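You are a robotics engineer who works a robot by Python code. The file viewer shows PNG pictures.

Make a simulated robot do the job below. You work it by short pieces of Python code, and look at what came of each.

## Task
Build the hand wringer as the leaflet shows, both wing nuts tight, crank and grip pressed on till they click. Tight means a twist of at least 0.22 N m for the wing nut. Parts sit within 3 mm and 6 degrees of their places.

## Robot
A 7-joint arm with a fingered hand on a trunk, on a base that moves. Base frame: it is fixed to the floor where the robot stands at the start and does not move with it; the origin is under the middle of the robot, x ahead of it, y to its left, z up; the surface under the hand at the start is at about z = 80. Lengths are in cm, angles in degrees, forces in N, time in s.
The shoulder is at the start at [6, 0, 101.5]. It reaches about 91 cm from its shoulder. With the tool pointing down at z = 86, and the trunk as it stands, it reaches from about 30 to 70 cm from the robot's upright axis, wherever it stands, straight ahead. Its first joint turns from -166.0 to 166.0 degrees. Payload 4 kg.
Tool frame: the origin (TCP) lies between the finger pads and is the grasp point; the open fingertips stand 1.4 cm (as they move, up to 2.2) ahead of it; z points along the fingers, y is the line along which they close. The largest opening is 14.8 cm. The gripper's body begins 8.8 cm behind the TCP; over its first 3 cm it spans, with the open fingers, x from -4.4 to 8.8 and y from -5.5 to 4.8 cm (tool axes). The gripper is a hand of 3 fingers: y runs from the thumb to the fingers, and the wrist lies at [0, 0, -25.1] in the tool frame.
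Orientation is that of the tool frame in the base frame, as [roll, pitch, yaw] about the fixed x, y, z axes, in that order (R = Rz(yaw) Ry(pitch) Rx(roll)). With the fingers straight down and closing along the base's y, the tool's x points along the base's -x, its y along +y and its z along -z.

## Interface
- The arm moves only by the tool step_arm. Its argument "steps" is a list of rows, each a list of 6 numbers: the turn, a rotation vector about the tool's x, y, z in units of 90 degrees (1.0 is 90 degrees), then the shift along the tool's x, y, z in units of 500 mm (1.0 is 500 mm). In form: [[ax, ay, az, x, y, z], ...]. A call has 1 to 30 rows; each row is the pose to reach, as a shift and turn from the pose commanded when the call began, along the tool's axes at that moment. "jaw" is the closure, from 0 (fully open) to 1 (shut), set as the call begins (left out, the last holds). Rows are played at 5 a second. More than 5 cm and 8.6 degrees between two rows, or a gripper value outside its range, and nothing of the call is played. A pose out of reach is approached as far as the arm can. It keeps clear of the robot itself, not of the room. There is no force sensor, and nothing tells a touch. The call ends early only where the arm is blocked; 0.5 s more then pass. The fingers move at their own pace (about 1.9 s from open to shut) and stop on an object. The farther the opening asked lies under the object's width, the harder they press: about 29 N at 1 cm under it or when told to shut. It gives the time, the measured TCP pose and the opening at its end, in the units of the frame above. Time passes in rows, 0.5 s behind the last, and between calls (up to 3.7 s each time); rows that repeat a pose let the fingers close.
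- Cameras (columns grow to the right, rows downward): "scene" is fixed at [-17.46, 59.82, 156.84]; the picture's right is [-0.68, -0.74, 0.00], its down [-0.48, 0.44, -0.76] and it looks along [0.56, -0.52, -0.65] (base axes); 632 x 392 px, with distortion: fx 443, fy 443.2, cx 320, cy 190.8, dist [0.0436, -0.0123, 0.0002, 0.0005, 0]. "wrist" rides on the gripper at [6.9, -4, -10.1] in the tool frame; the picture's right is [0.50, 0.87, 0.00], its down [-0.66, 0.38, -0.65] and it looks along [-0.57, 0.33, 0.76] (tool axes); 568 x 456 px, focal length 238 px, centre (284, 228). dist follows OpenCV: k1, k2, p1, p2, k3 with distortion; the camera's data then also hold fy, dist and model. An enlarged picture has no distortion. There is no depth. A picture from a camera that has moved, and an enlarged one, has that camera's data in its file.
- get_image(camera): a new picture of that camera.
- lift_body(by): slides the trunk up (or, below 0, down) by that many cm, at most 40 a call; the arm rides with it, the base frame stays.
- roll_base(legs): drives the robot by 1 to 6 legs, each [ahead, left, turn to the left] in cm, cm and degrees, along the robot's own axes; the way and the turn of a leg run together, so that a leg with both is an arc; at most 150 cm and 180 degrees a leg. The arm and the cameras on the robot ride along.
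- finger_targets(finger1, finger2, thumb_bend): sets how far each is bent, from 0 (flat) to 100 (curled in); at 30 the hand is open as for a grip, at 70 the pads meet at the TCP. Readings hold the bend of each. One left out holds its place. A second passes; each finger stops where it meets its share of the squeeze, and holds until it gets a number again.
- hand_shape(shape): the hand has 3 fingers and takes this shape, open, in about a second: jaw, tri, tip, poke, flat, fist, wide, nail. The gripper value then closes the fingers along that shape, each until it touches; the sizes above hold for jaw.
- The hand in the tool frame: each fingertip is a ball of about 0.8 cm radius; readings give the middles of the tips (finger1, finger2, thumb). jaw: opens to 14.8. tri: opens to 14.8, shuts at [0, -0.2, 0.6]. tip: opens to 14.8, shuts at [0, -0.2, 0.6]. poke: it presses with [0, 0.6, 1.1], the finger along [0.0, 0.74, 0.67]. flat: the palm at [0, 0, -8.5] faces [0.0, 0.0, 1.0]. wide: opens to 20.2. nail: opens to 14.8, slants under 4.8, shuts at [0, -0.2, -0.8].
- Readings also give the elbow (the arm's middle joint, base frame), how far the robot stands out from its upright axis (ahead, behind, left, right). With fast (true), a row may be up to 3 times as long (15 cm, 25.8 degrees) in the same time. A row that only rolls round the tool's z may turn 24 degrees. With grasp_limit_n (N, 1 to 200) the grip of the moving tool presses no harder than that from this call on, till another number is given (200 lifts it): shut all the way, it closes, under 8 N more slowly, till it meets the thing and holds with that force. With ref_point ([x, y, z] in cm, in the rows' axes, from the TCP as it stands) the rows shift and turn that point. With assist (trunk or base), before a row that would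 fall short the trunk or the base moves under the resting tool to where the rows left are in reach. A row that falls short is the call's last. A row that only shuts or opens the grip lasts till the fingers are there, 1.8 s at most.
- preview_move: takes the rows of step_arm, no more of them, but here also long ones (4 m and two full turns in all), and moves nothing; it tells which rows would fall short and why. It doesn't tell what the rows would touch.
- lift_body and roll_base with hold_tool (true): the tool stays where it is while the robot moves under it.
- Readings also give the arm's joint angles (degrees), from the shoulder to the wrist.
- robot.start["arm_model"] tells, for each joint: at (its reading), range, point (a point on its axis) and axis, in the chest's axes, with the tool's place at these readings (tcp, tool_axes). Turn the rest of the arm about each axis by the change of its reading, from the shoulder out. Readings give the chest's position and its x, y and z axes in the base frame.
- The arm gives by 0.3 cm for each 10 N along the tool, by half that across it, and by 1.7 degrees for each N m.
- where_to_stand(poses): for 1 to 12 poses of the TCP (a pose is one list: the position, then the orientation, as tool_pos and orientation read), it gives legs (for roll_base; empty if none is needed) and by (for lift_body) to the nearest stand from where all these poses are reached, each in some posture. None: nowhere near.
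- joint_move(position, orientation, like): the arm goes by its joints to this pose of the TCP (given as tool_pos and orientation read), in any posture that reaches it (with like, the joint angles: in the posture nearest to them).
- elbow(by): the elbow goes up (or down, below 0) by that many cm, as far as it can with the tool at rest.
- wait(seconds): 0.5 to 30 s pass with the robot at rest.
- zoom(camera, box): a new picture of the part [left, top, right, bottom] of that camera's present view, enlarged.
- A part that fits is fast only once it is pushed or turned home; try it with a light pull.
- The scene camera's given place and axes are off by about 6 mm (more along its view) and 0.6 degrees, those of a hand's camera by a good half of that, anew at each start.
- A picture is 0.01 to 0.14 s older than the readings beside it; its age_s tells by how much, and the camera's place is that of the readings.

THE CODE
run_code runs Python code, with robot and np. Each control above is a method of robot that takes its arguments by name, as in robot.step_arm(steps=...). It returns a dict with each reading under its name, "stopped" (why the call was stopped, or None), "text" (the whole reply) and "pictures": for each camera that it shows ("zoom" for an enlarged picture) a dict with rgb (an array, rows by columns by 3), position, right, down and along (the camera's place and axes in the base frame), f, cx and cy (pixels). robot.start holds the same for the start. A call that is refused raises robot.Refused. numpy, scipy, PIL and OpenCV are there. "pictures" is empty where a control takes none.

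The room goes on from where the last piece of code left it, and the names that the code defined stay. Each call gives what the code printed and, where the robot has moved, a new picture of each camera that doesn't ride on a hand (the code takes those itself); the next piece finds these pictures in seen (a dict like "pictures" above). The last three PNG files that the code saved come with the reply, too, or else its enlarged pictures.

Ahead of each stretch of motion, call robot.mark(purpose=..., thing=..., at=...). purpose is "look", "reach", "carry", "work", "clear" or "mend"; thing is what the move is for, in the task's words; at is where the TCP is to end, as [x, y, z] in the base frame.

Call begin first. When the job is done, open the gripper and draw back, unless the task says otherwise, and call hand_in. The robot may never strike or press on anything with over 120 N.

Request:
begin()

```text
The code runs in /workdir/runs/start0.
clock: 0.0
tool_pos: [25.05, -20.49, 115.51]
orientation: [180.0, 0.0, 179.9]
opening: 14.82
shape: jaw
bend: [30.0, 30.0, 30.0]
fingertips: [[7.12, 4.05, 0.59], [-7.21, 4.12, 0.51], [0.05, -8.21, 0.56]]
joint angles: [26.1, -13.8, -16.2, 99.6, -3.8, 93.6, -132.0]
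elbow: [1.55, 0.9, 134.83]
trunk travel left (down, up): [-45.0, 14.0]
robot x, y, heading: [0.01, -0.06, -0.1]
stands out: [33.3, 28.5, 32.2, 29.6]
chest position: [0.0, -0.04, 101.41]
chest axes: [[1.0, 0.0, 0.0], [0.0, 1.0, 0.0], [0.0, 0.0, 1.0]]
at 0 s; pictures: scene
```

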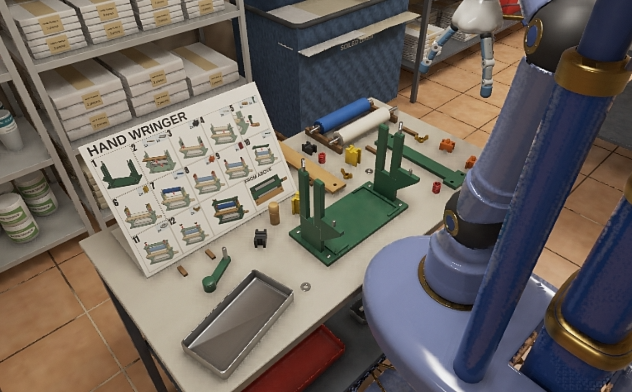

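```python
print(robot.start.keys())
print(robot.start['arm_model'])
r=robot.zoom(camera='scene', box=[75,75,305,285])
from PIL import Image
print({k:(v if k!='rgb' else v.shape) for k,v in r['pictures']['zoom'].items()})
print(r['text'])
Image.fromarray(r['pictures']['zoom']['rgb']).save('a.png')
r=robot.get_image(camera='wrist')
Image.fromarray(r['pictures']['wrist']['rgb']).save('b.png')
print({k:(v if k!='rgb' else v.shape) for k,v in r['pictures']['wrist'].items()})
```

```text
dict_keys(['stopped', 'text', 'clock', 'tool_pos', 'orientation', 'opening', 'shape', 'bend', 'fingertips', 'joint angles', 'elbow', 'trunk travel left (down, up)', 'robot x, y, heading', 'stands out', 'chest position', 'chest axes', 'pictures', 'arm_model'])
{'at': [26.06, -13.76, -16.17, 99.63, -3.81, 93.6, -132.03], 'range': [[-164.0, 164.0], [-84.0, 118.0], [-147.0, 147.0], [2.0, 147.0], [-164.0, 164.0], [-115.0, 115.0], [-172.0, 172.0]], 'point': [[6.0, 0.0, -16.17], [6.0, 0.0, 0.02], [3.85, 1.05, 9.83], [1.42, 1.1, 33.55], [8.76, -5.84, 37.83], [25.07, -20.53, 39.21], [25.07, -20.53, 32.21]], 'axis': [[0.0, 0.0, -1.0], [0.4393, 0.8983, 0.0], [-0.2137, 0.1045, 0.9713], [0.6649, 0.744, 0.0663], [0.7414, -0.6682, 0.0628], [0.6695, 0.7428, 0.0], [0.0, 0.0, -1.0]], 'slides': [False, False, False, False, False, False, False], 'tcp': [25.07, -20.53, 14.15], 'tool_axes': [[-1.0, -0.0001, 0.0], [-0.0001, 1.0, 0.0], [0.0, 0.0, -1.0]]}
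{'position': array([-17.46,  59.82, 156.84]), 'right': array([-0.6767, -0.7362,  0.    ]), 'down': array([-0.4761,  0.4376, -0.7627]), 'along': array([ 0.5616, -0.5162, -0.6467]), 'f': 823.9, 'cx': 555.1, 'cy': 214.6, 'age_s': 0.073, 'rgb': (389, 632, 3)}
1.86 times; it has an f, cx and cy of its own
{'position': array([ 18.16, -24.43, 125.75]), 'right': array([-0.4981,  0.8672, -0.0011]), 'down': array([0.656 , 0.3776, 0.6535]), 'along': array([ 0.5672,  0.3248, -0.7569]), 'f': 237.5, 'cx': 284.0, 'cy': 228.0, 'age_s': 0.093, 'rgb': (456, 568, 3)}
at 0 s; pictures: a.png, b.png
```

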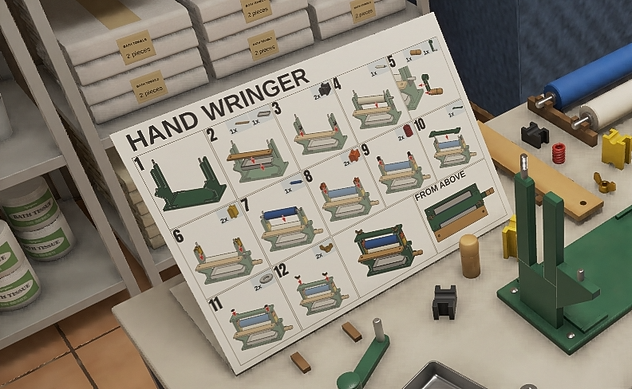

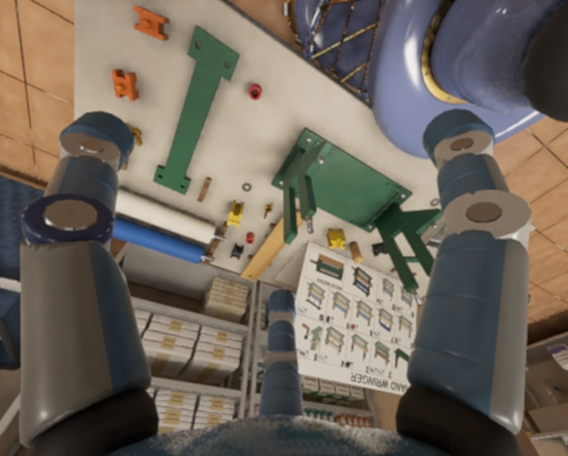

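```python
def Z(box,name,cam='scene',scale=2):
    r=robot.zoom(camera=cam, box=list(box))
    p=r['pictures']['zoom']
    im=Image.fromarray(p['rgb'])
    if scale!=1: im=im.resize((int(im.width*scale),int(im.height*scale)),Image.LANCZOS)
    if name: im.save(name)
    return p
p=Z([90,125,190,200],'a.png')
p=Z([170,90,270,165],'b.png')
p=Z([110,170,210,240],'c.png')
```

```text
at 0 s; pictures: a.png, b.png, c.png
```

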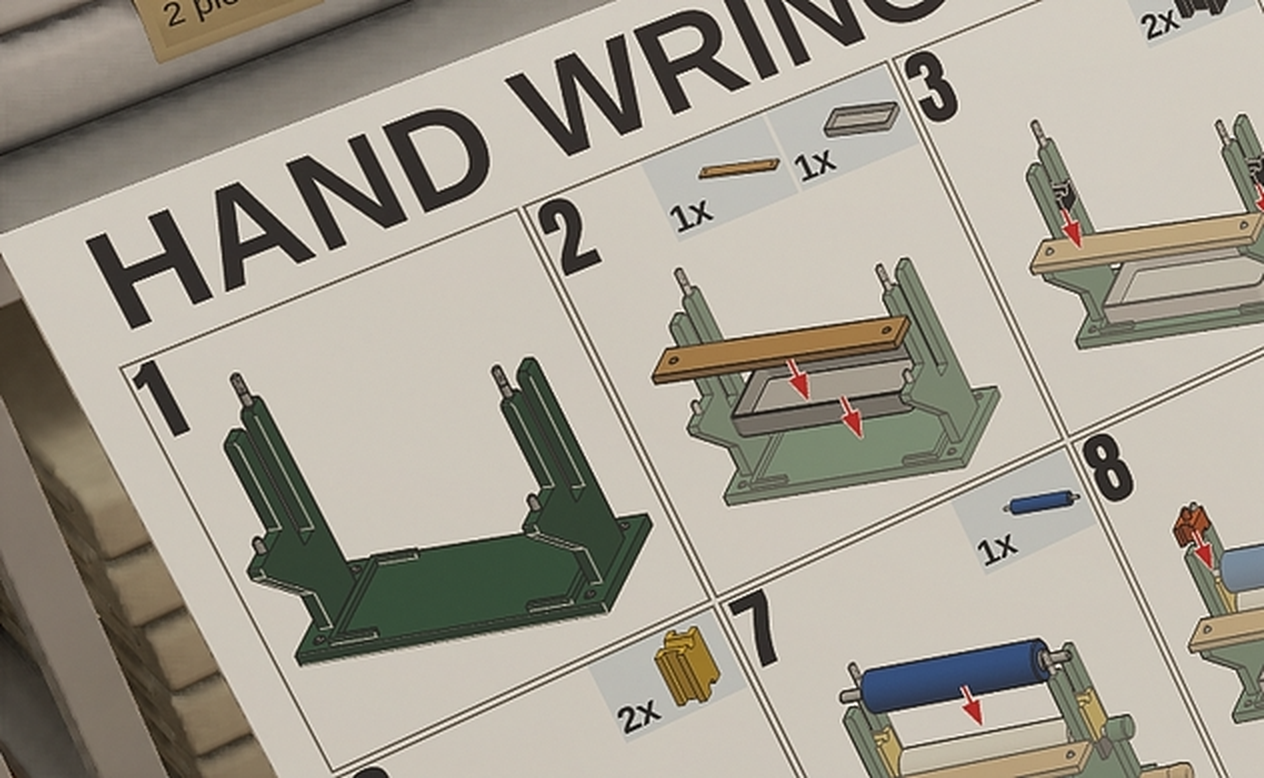

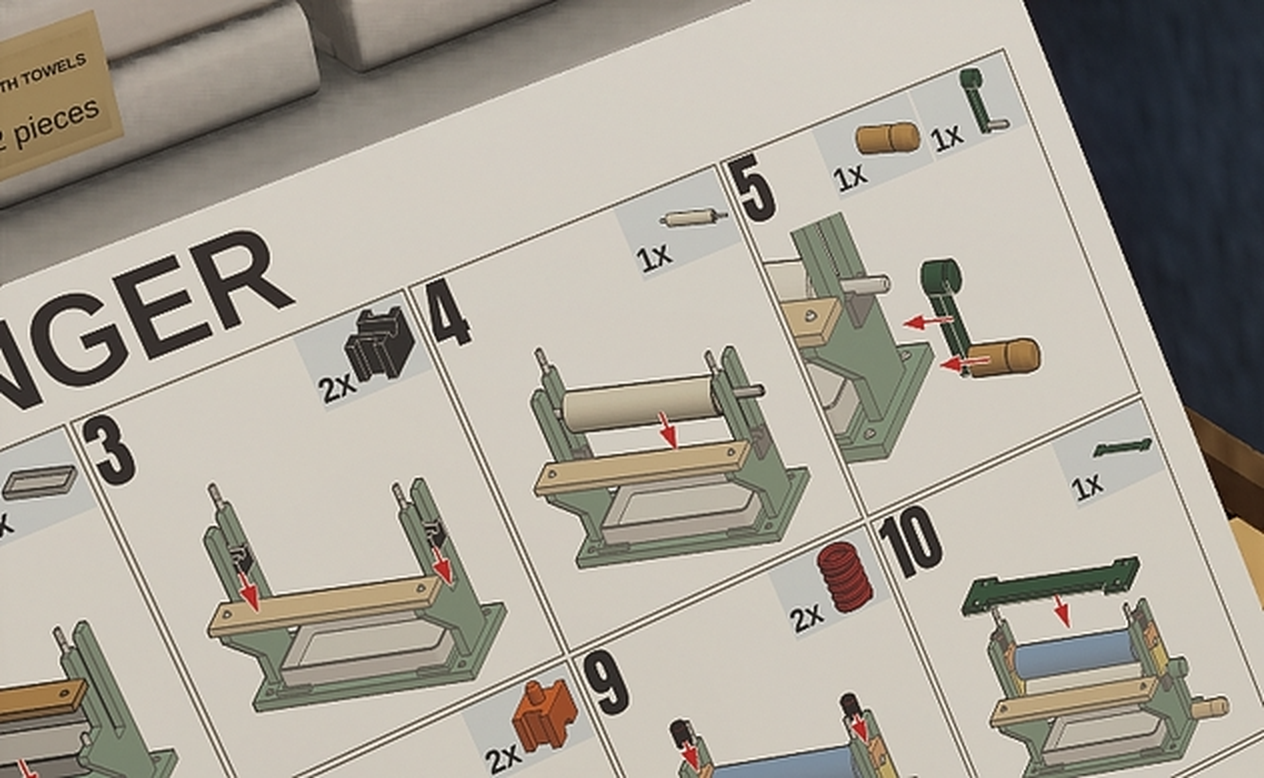

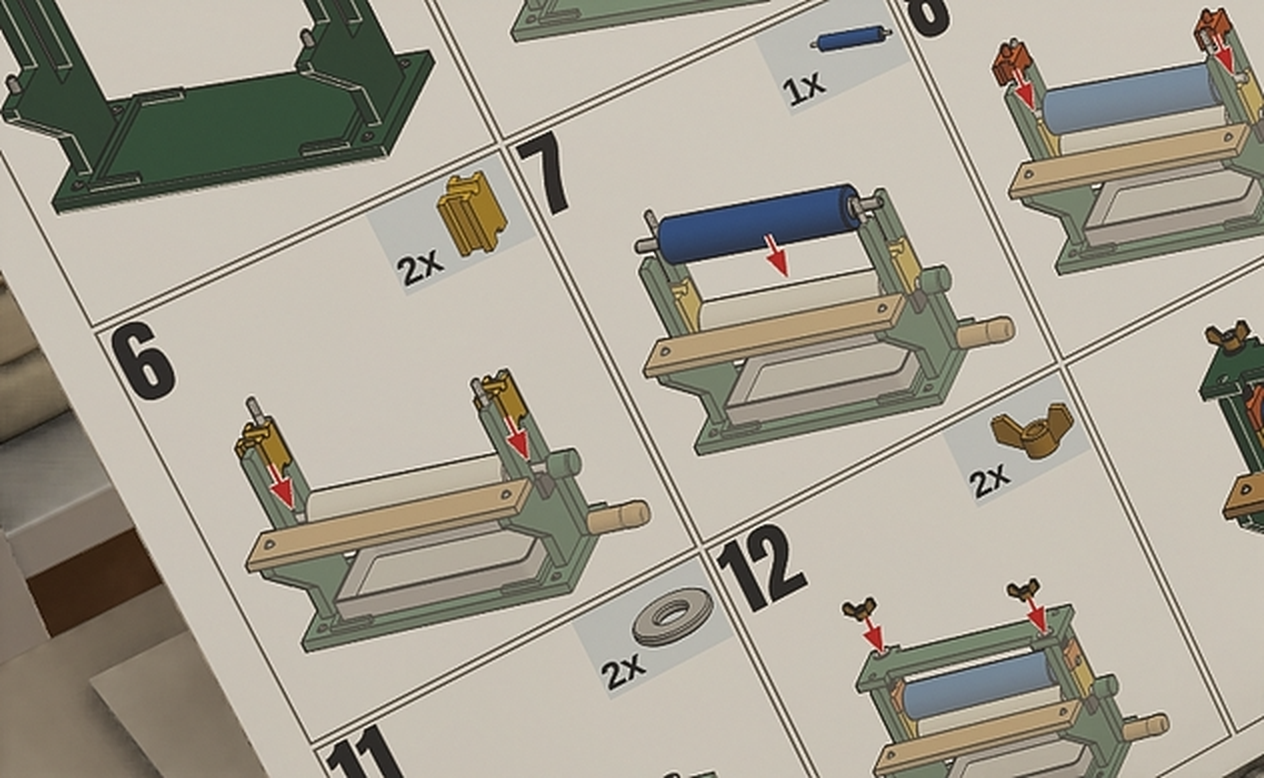

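```python
p=Z([185,135,290,200],'a.png')
p=Z([190,170,295,235],'b.png')
p=Z([120,210,225,275],'c.png')
```

```text
at 0 s; pictures: a.png, b.png, c.png
```

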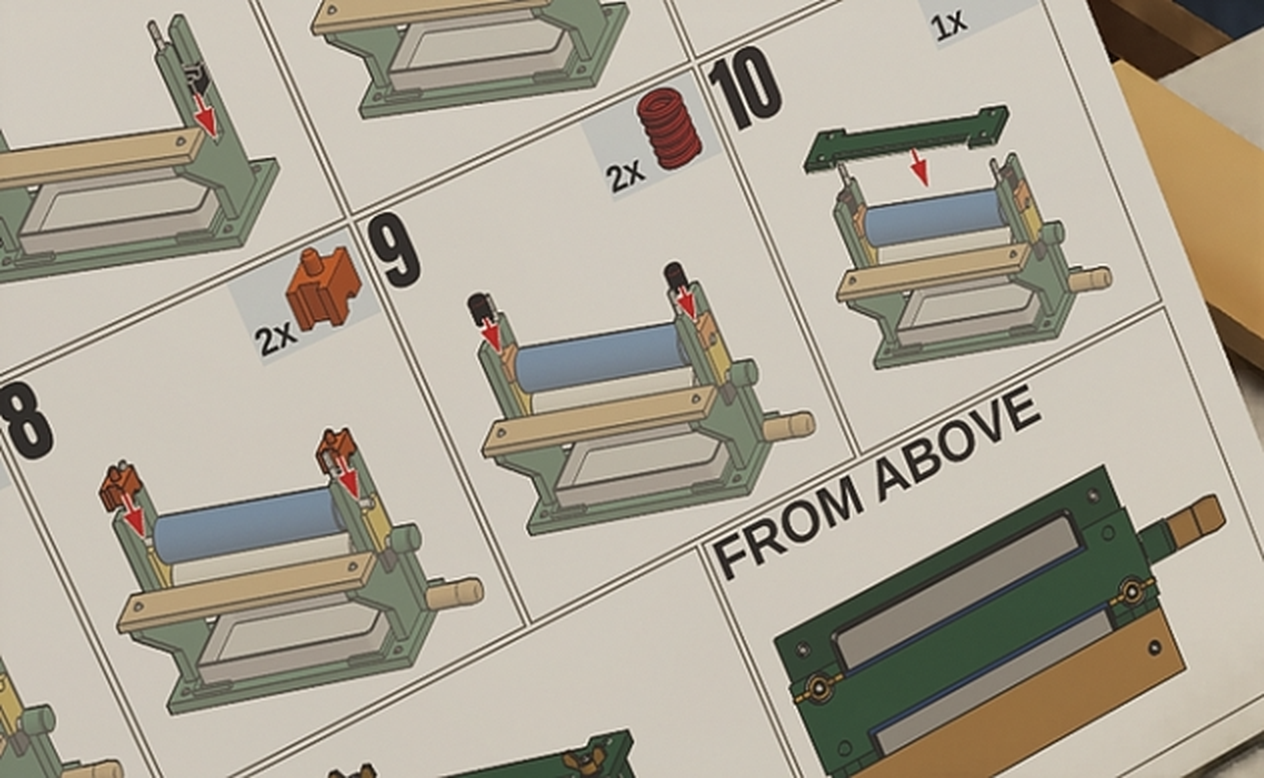

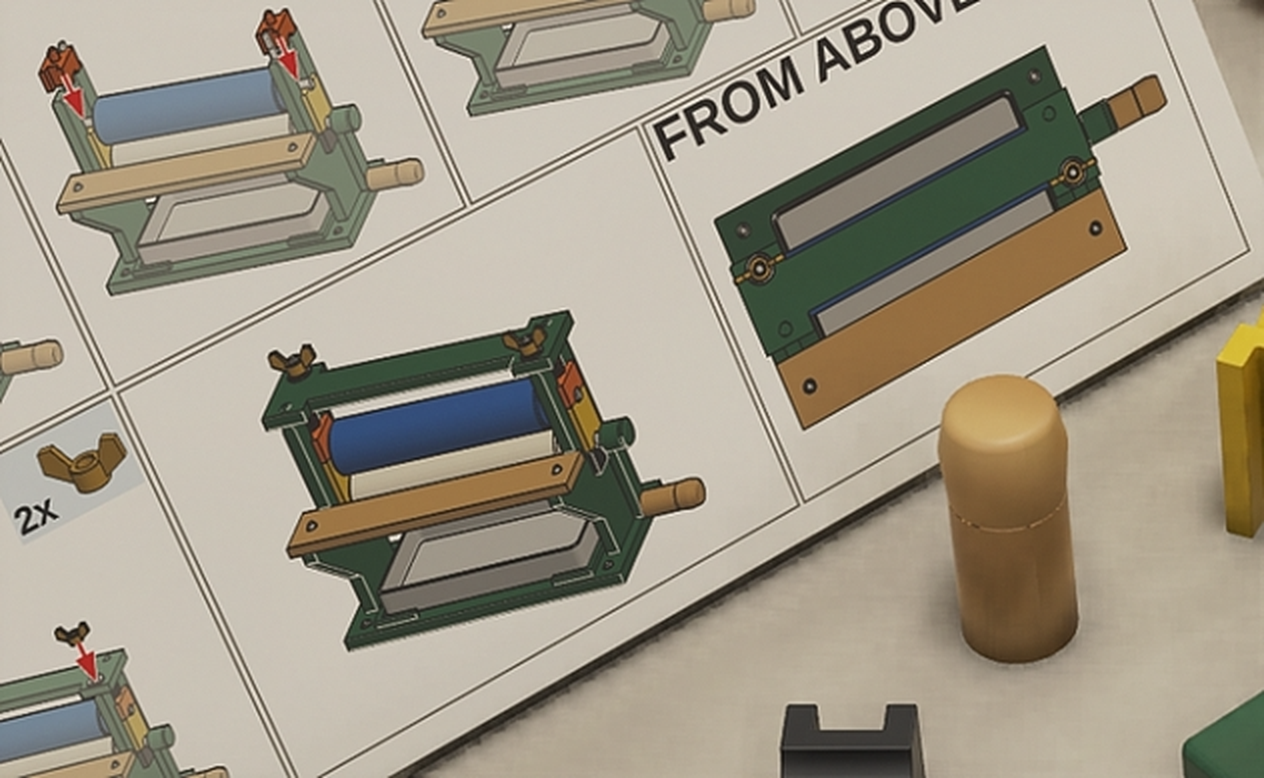

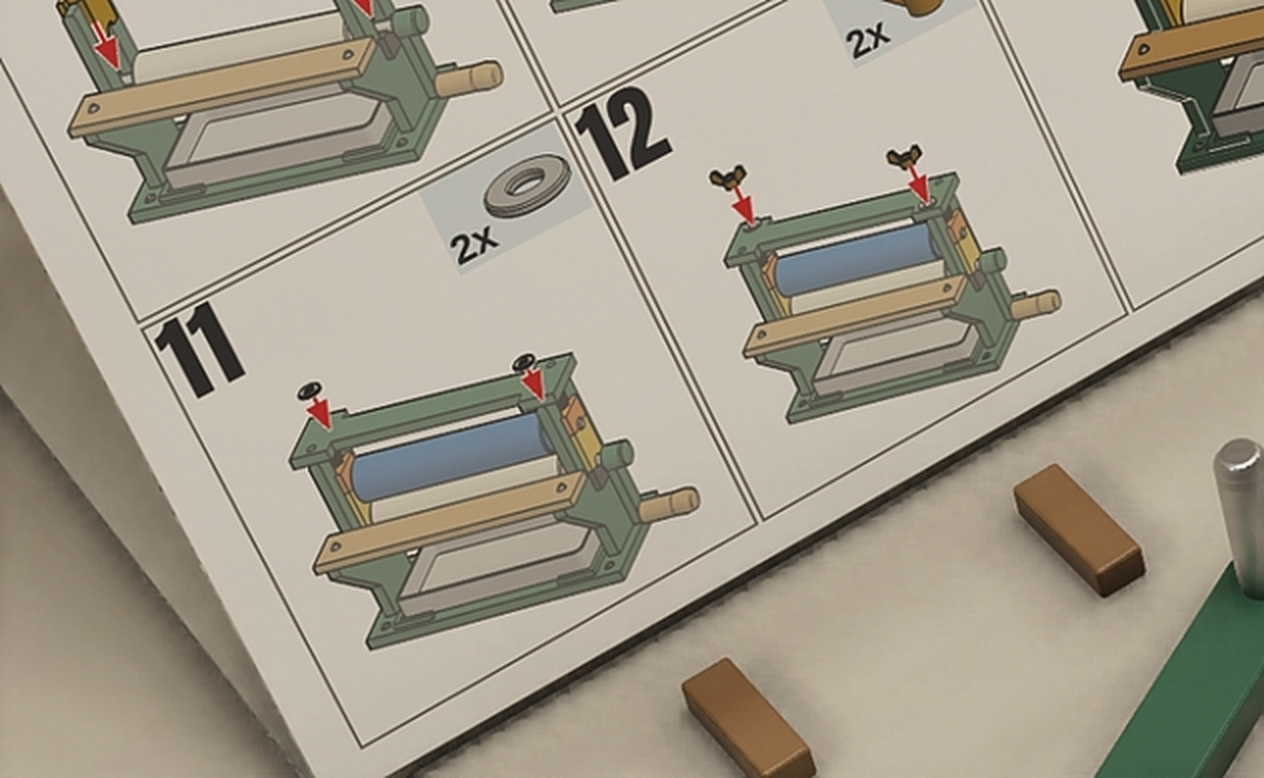

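```python
p=Z([270,85,430,185],'a.png')
p=Z([350,100,490,210],'b.png')
p=Z([270,115,430,275],'c.png',scale=2.5)
```

```text
at 0 s; pictures: a.png, b.png, c.png
```

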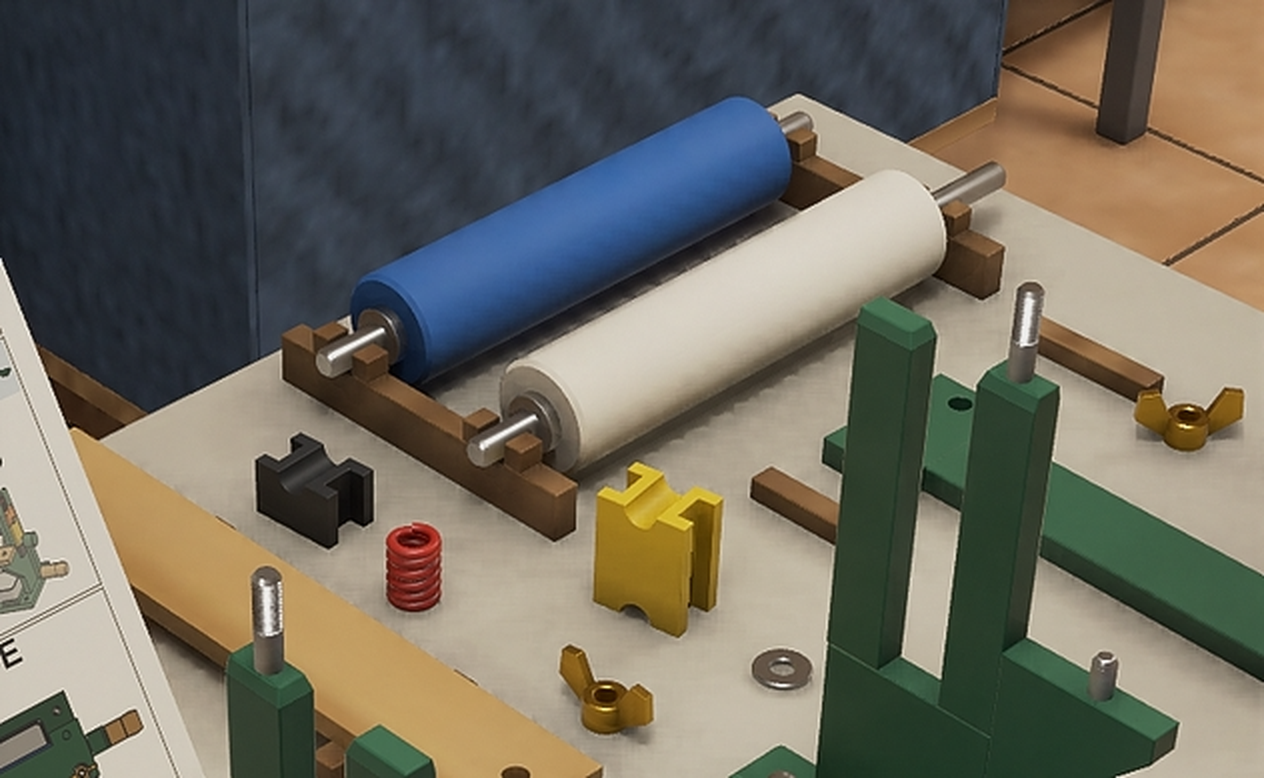

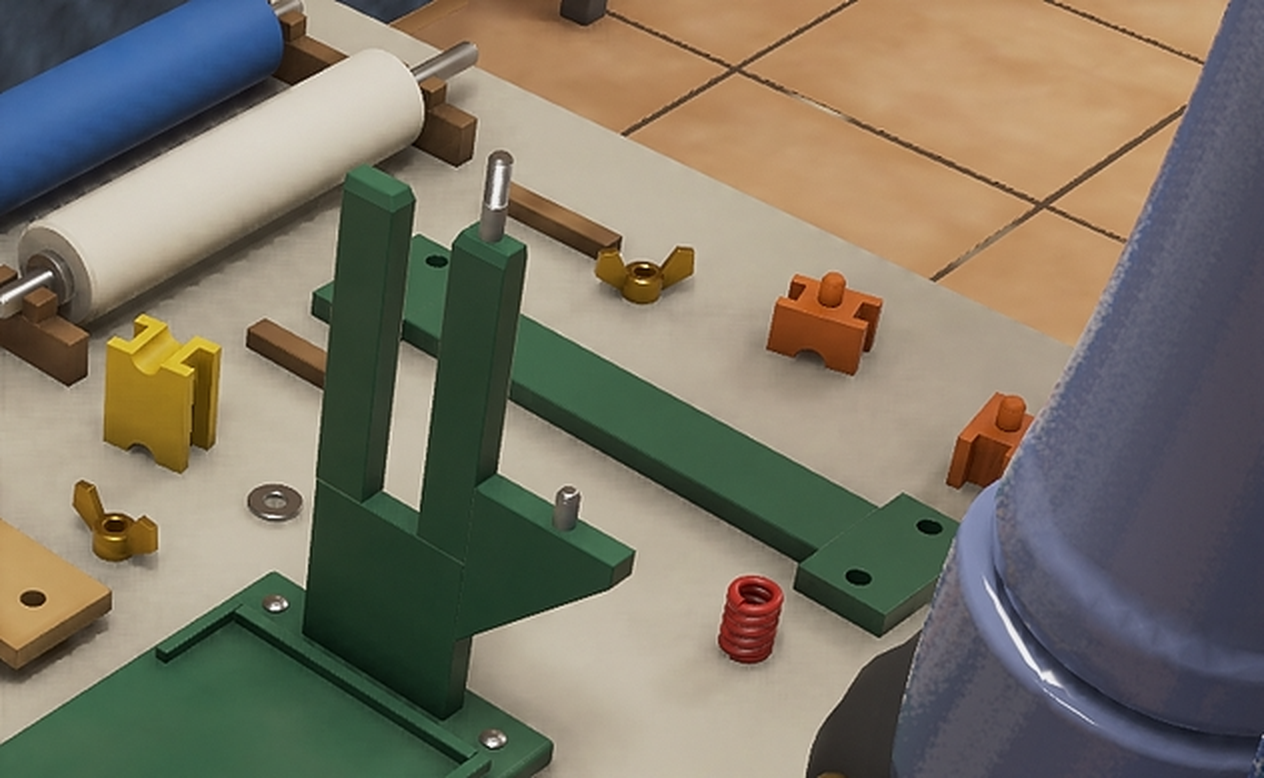

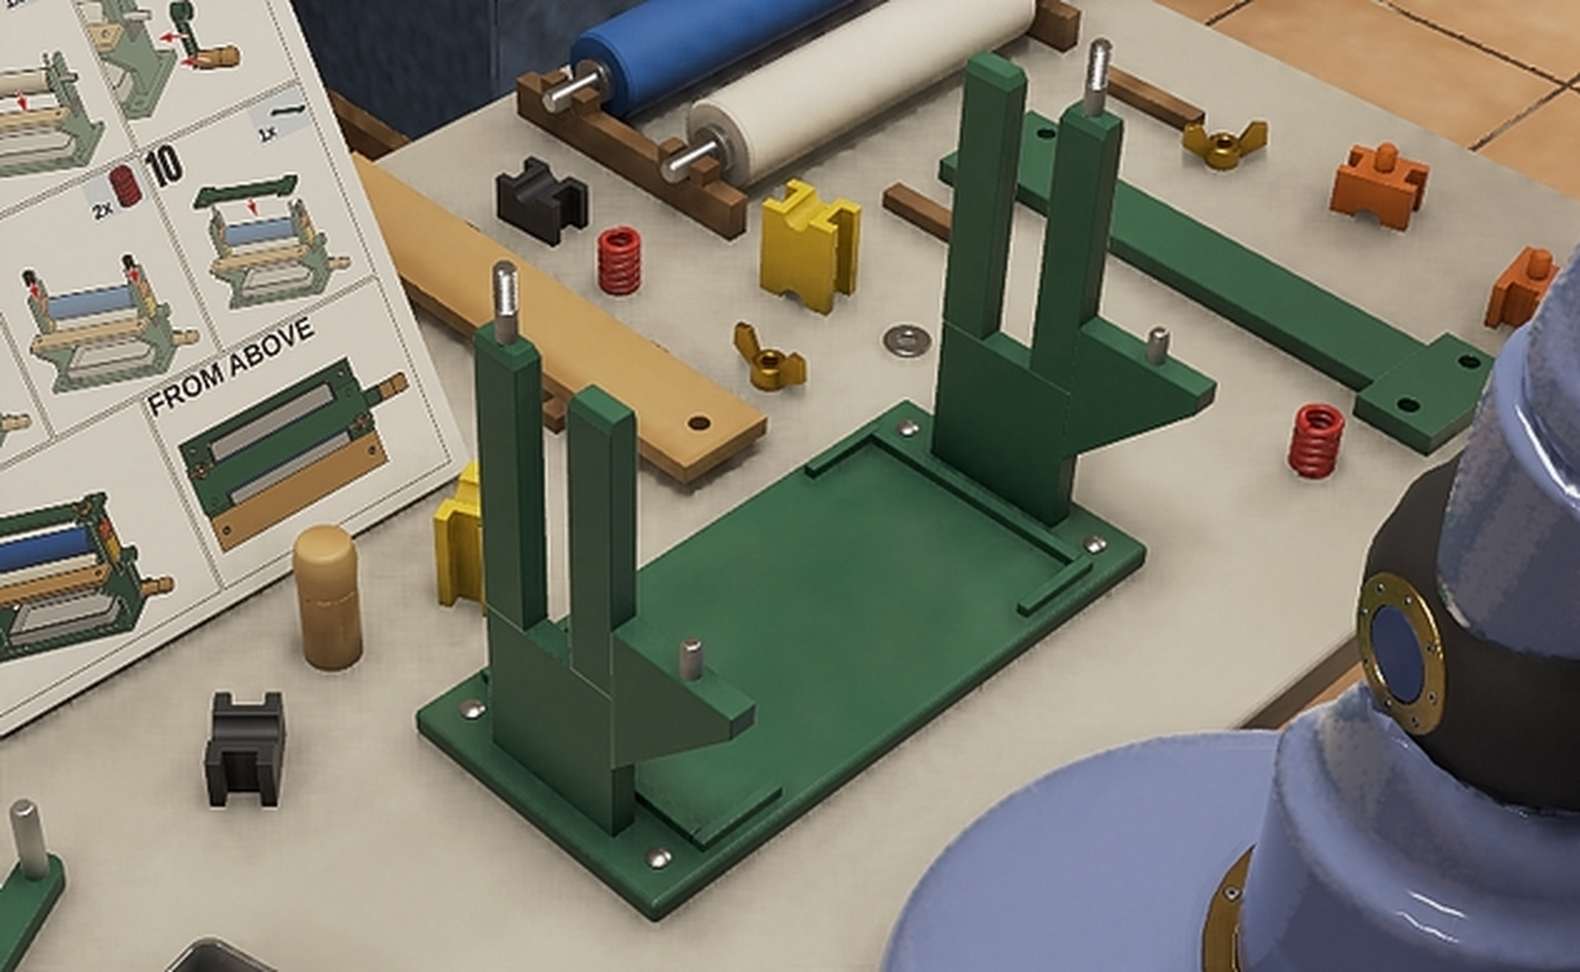

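```python
p=Z([165,185,325,295],'a.png')
p=Z([170,255,330,385],'b.png')
p=Z([0,0,632,392],'c.png',scale=2)
```

```text
at 0 s; pictures: a.png, b.png, c.png
```

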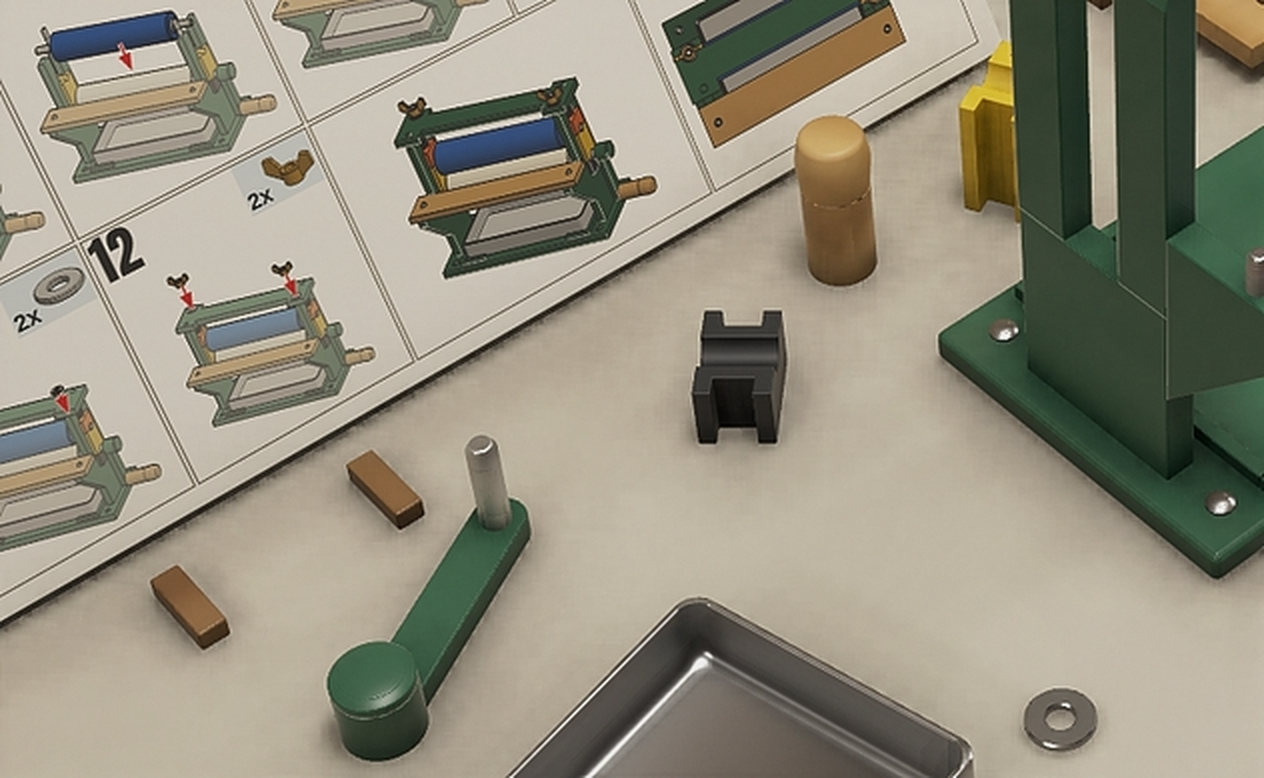

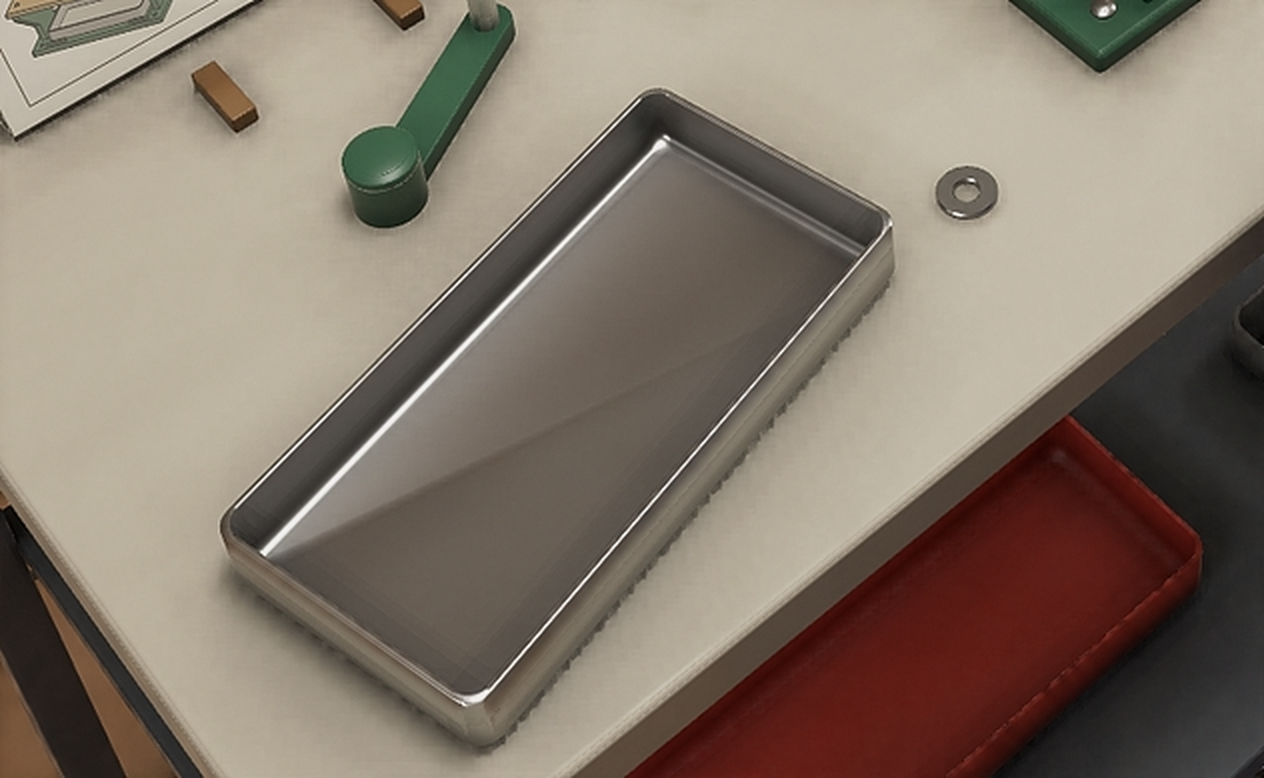

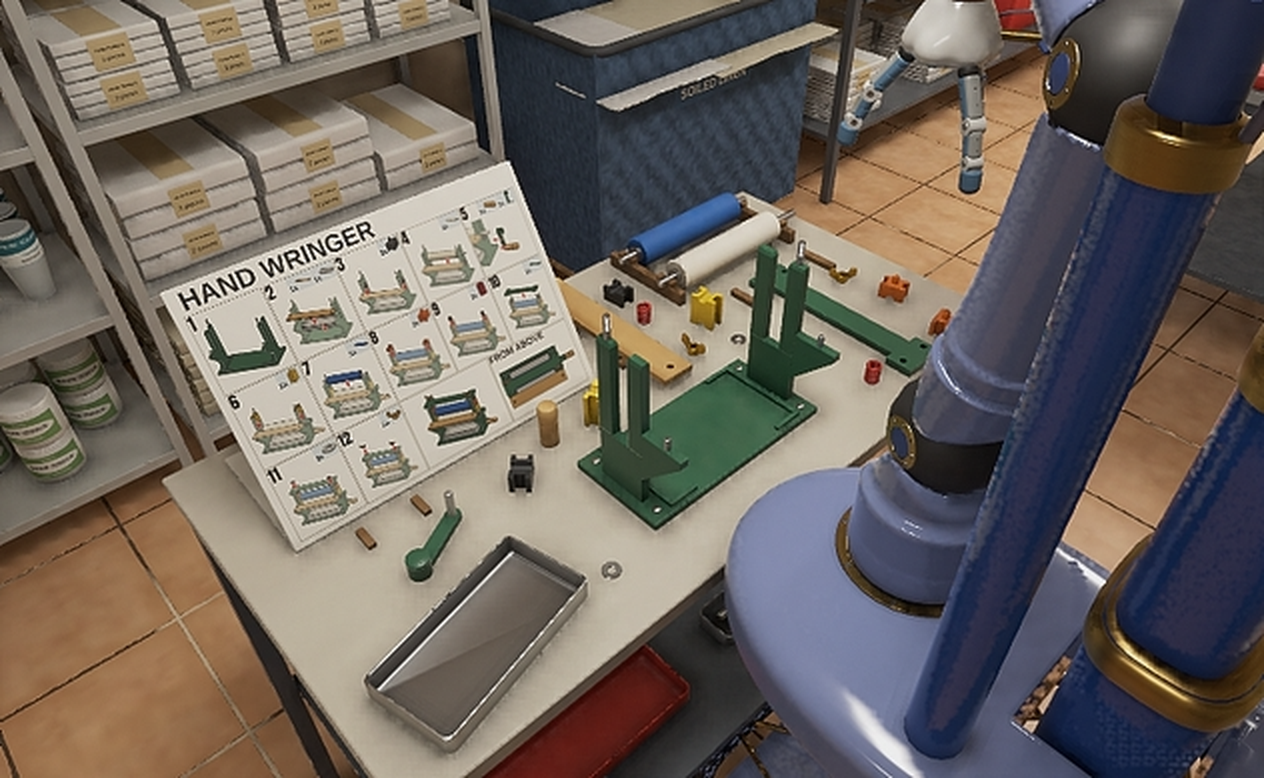

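```python
import cv2, pickle
from scipy.spatial.transform import Rotation as Rot
PIC={}
def Zs(key,box,cam='scene',scale=2,name=None):
    p=Z(box,name,cam,scale); p=dict(p); p['scale']=scale; PIC[key]=p
    print(key,p['rgb'].shape,p['f'],p['cx'],p['cy'])
    return p
Zs('w0a',[100,0,280,145],'wrist',2,'a.png')
Zs('w0b',[130,130,310,290],'wrist',2,'b.png')
Zs('w0c',[260,110,450,300],'wrist',2,'c.png')
print(PIC['w0a']['position'],PIC['w0a']['right'],PIC['w0a']['down'],PIC['w0a']['along'])
```

```text
w0a (456, 568, 3) 746.8 579.6 717.0
w0b (456, 568, 3) 676.8 466.4 279.3
w0c (456, 568, 3) 569.9 113.6 283.2
[ 18.16 -24.43 125.75] [-0.4981  0.8672 -0.0011] [0.656  0.3776 0.6535] [ 0.5672  0.3248 -0.7569]
at 0 s; pictures: a.png, b.png, c.png
```

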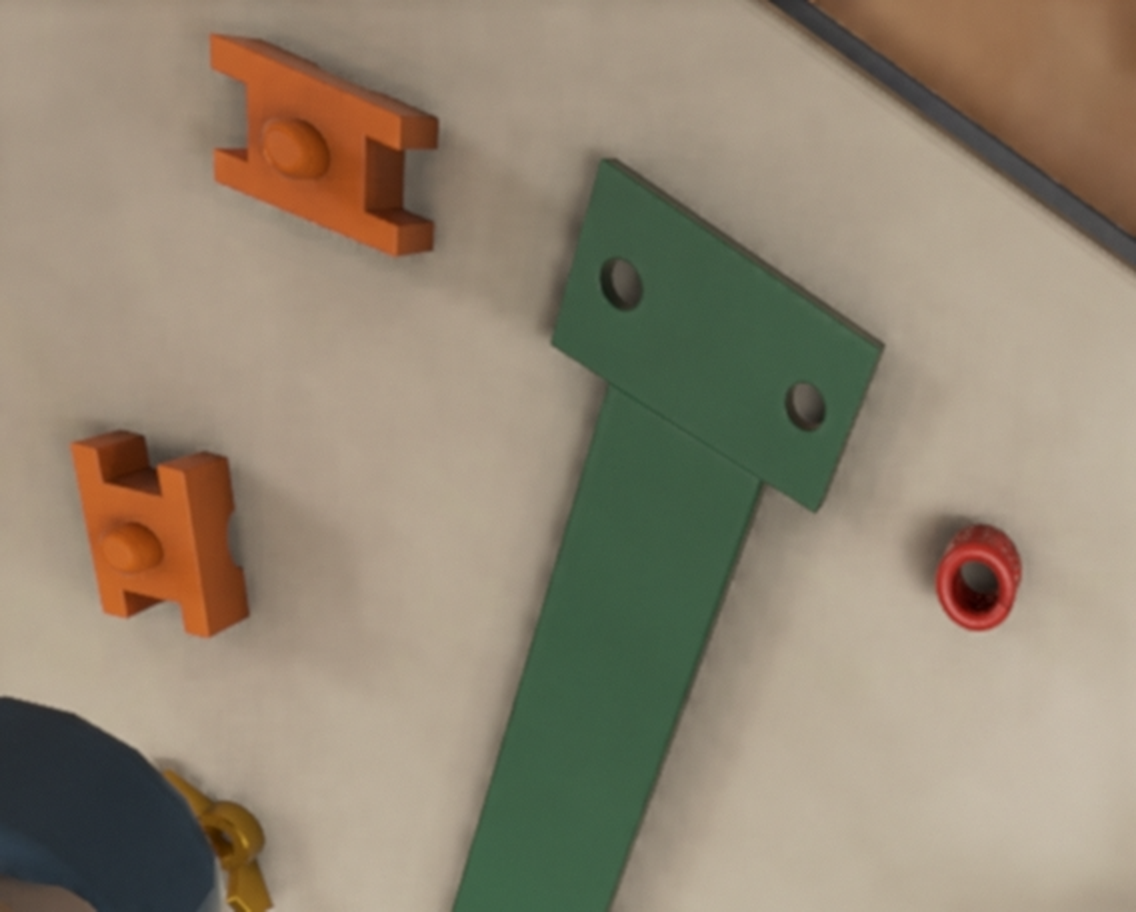

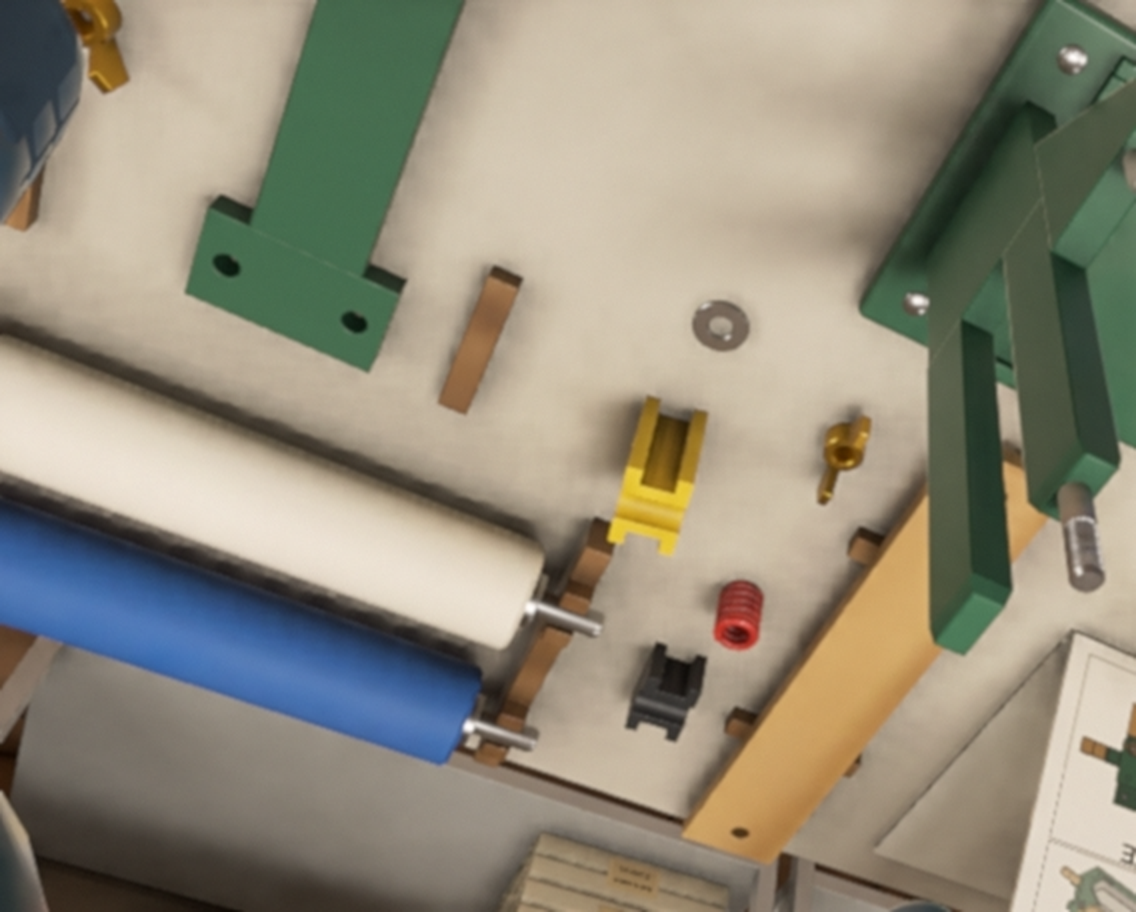

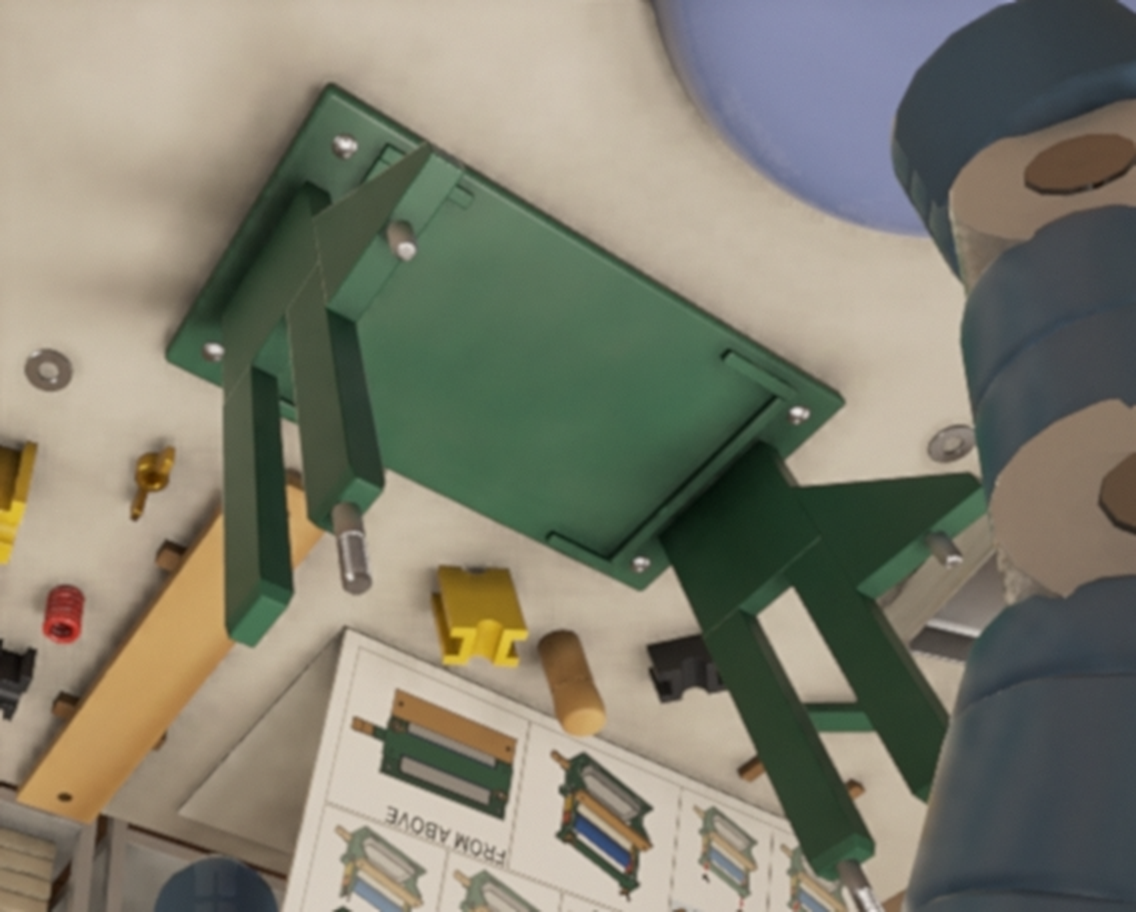

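```python
def ray(key,U,V):
    p=PIC[key] if isinstance(key,str) else key
    s=p.get('scale',1)
    d=np.array(p['along'])+np.array(p['right'])*(U/s-p['cx'])/p['f']+np.array(p['down'])*(V/s-p['cy'])/p['f']
    return np.array(p['position'],float),d/np.linalg.norm(d)
def onz(key,U,V,z):
    o,d=ray(key,U,V); return o+d*(z-o[2])/d[2]
def tri(*obs):
    A=np.zeros((3,3));b=np.zeros(3);rs=[ray(*o) for o in obs]
    for o,d in rs:
        M=np.eye(3)-np.outer(d,d);A+=M;b+=M@o
    P=np.linalg.solve(A,b)
    return P,[float(np.linalg.norm(np.cross(P-o,d))) for o,d in rs]
def proj(key,P):
    p=PIC[key] if isinstance(key,str) else key
    s=p.get('scale',1);v=np.array(P,float)-p['position']
    z=v@p['along']
    return np.stack([(v@p['right']/z*p['f']+p['cx'])*s,(v@p['down']/z*p['f']+p['cy'])*s],-1)
np.set_printoptions(precision=2,suppress=True,linewidth=160)
Zs('s_fl',[280,150,380,215],'scene',2,'a.png')
Zs('s_fl2',[280,205,380,270],'scene',2,'b.png')
Zs('s_fr',[345,115,445,180],'scene',2,'c.png')
```

```text
s_fl (389, 632, 3) 2655.4 256.2 244.2
s_fl2 (389, 632, 3) 2658.8 256.1 -85.1
s_fr (389, 632, 3) 2658.8 -132.6 454.0
at 0 s; pictures: a.png, b.png, c.png
```

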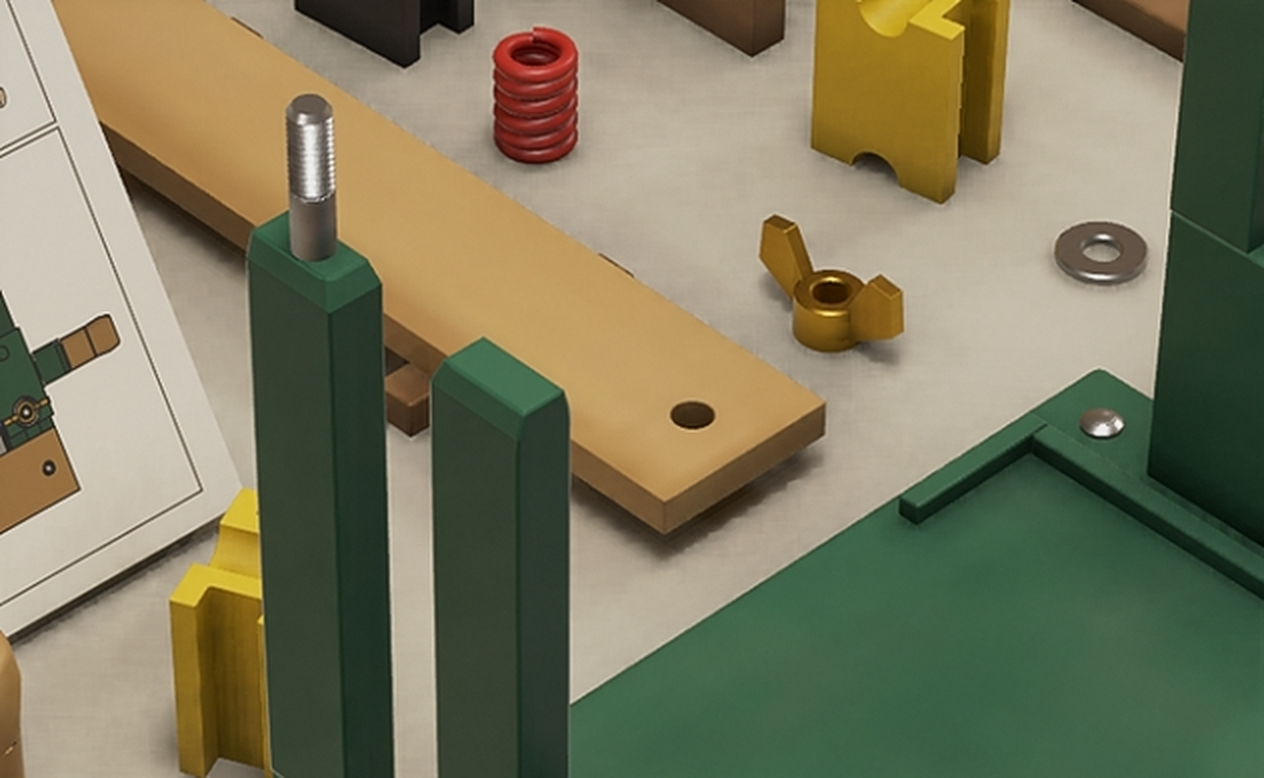

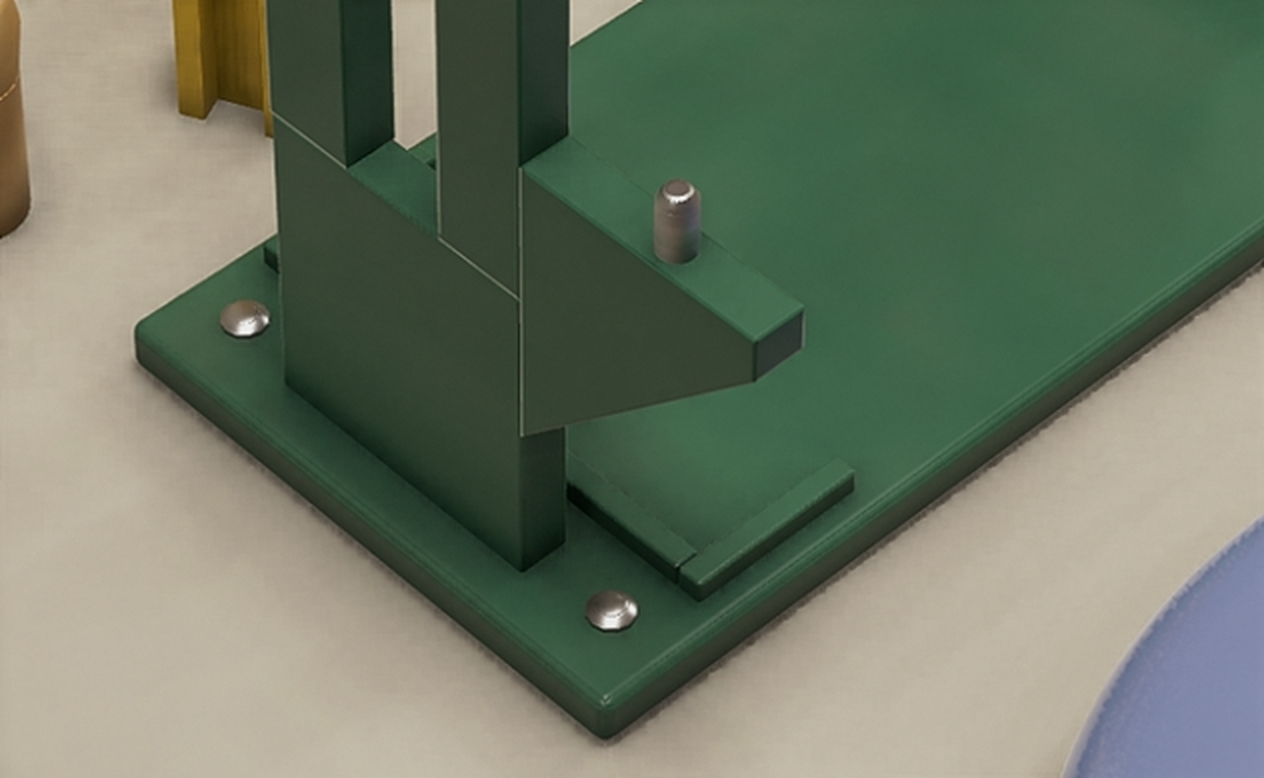

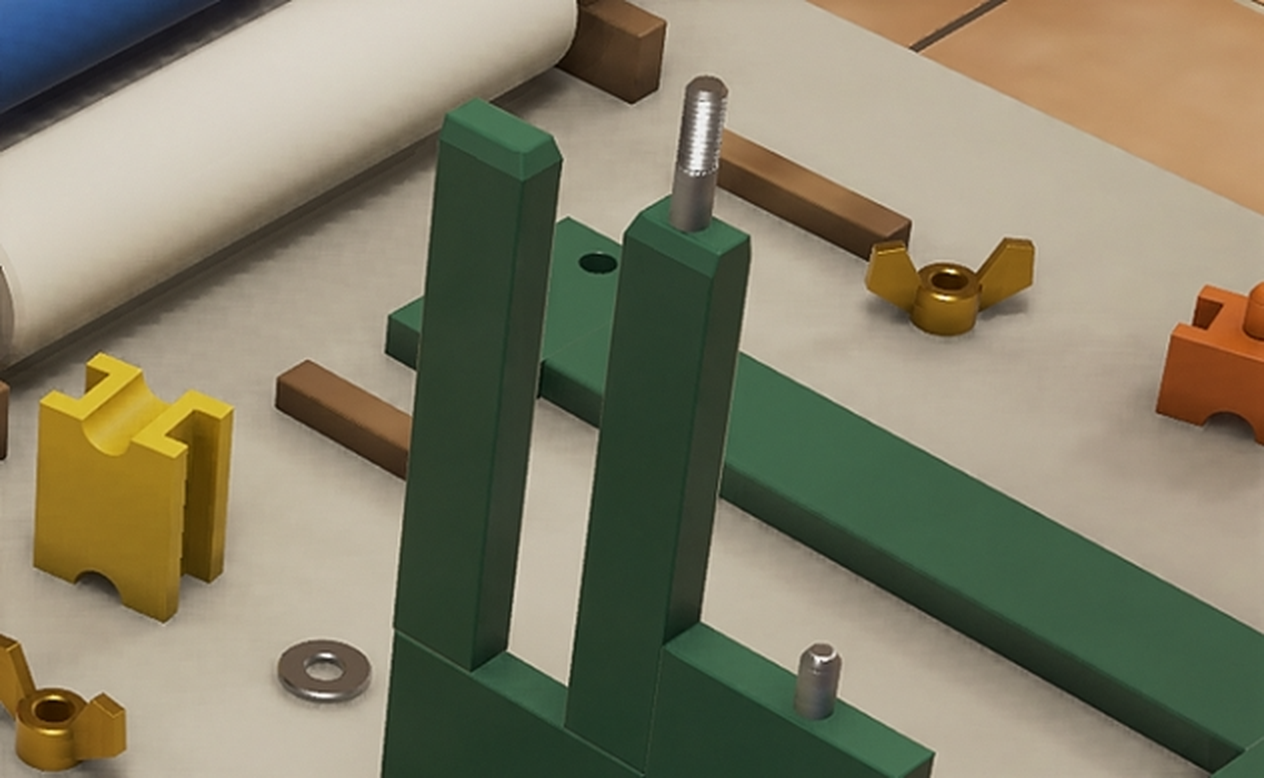

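```python
Zs('s_fr2',[335,160,435,225],'scene',2,'a.png')
Zs('s_hand',[400,10,530,105],'scene',2,'b.png')
Zs('w0d',[265,120,365,240],'wrist',2,'c.png')
```

```text
s_fr2 (389, 632, 3) 2655.4 -72.6 184.5
s_hand (389, 632, 3) 1828.2 -276.2 739.6
w0d (456, 568, 3) 902.4 166.2 410.4
at 0 s; pictures: a.png, b.png, c.png
```

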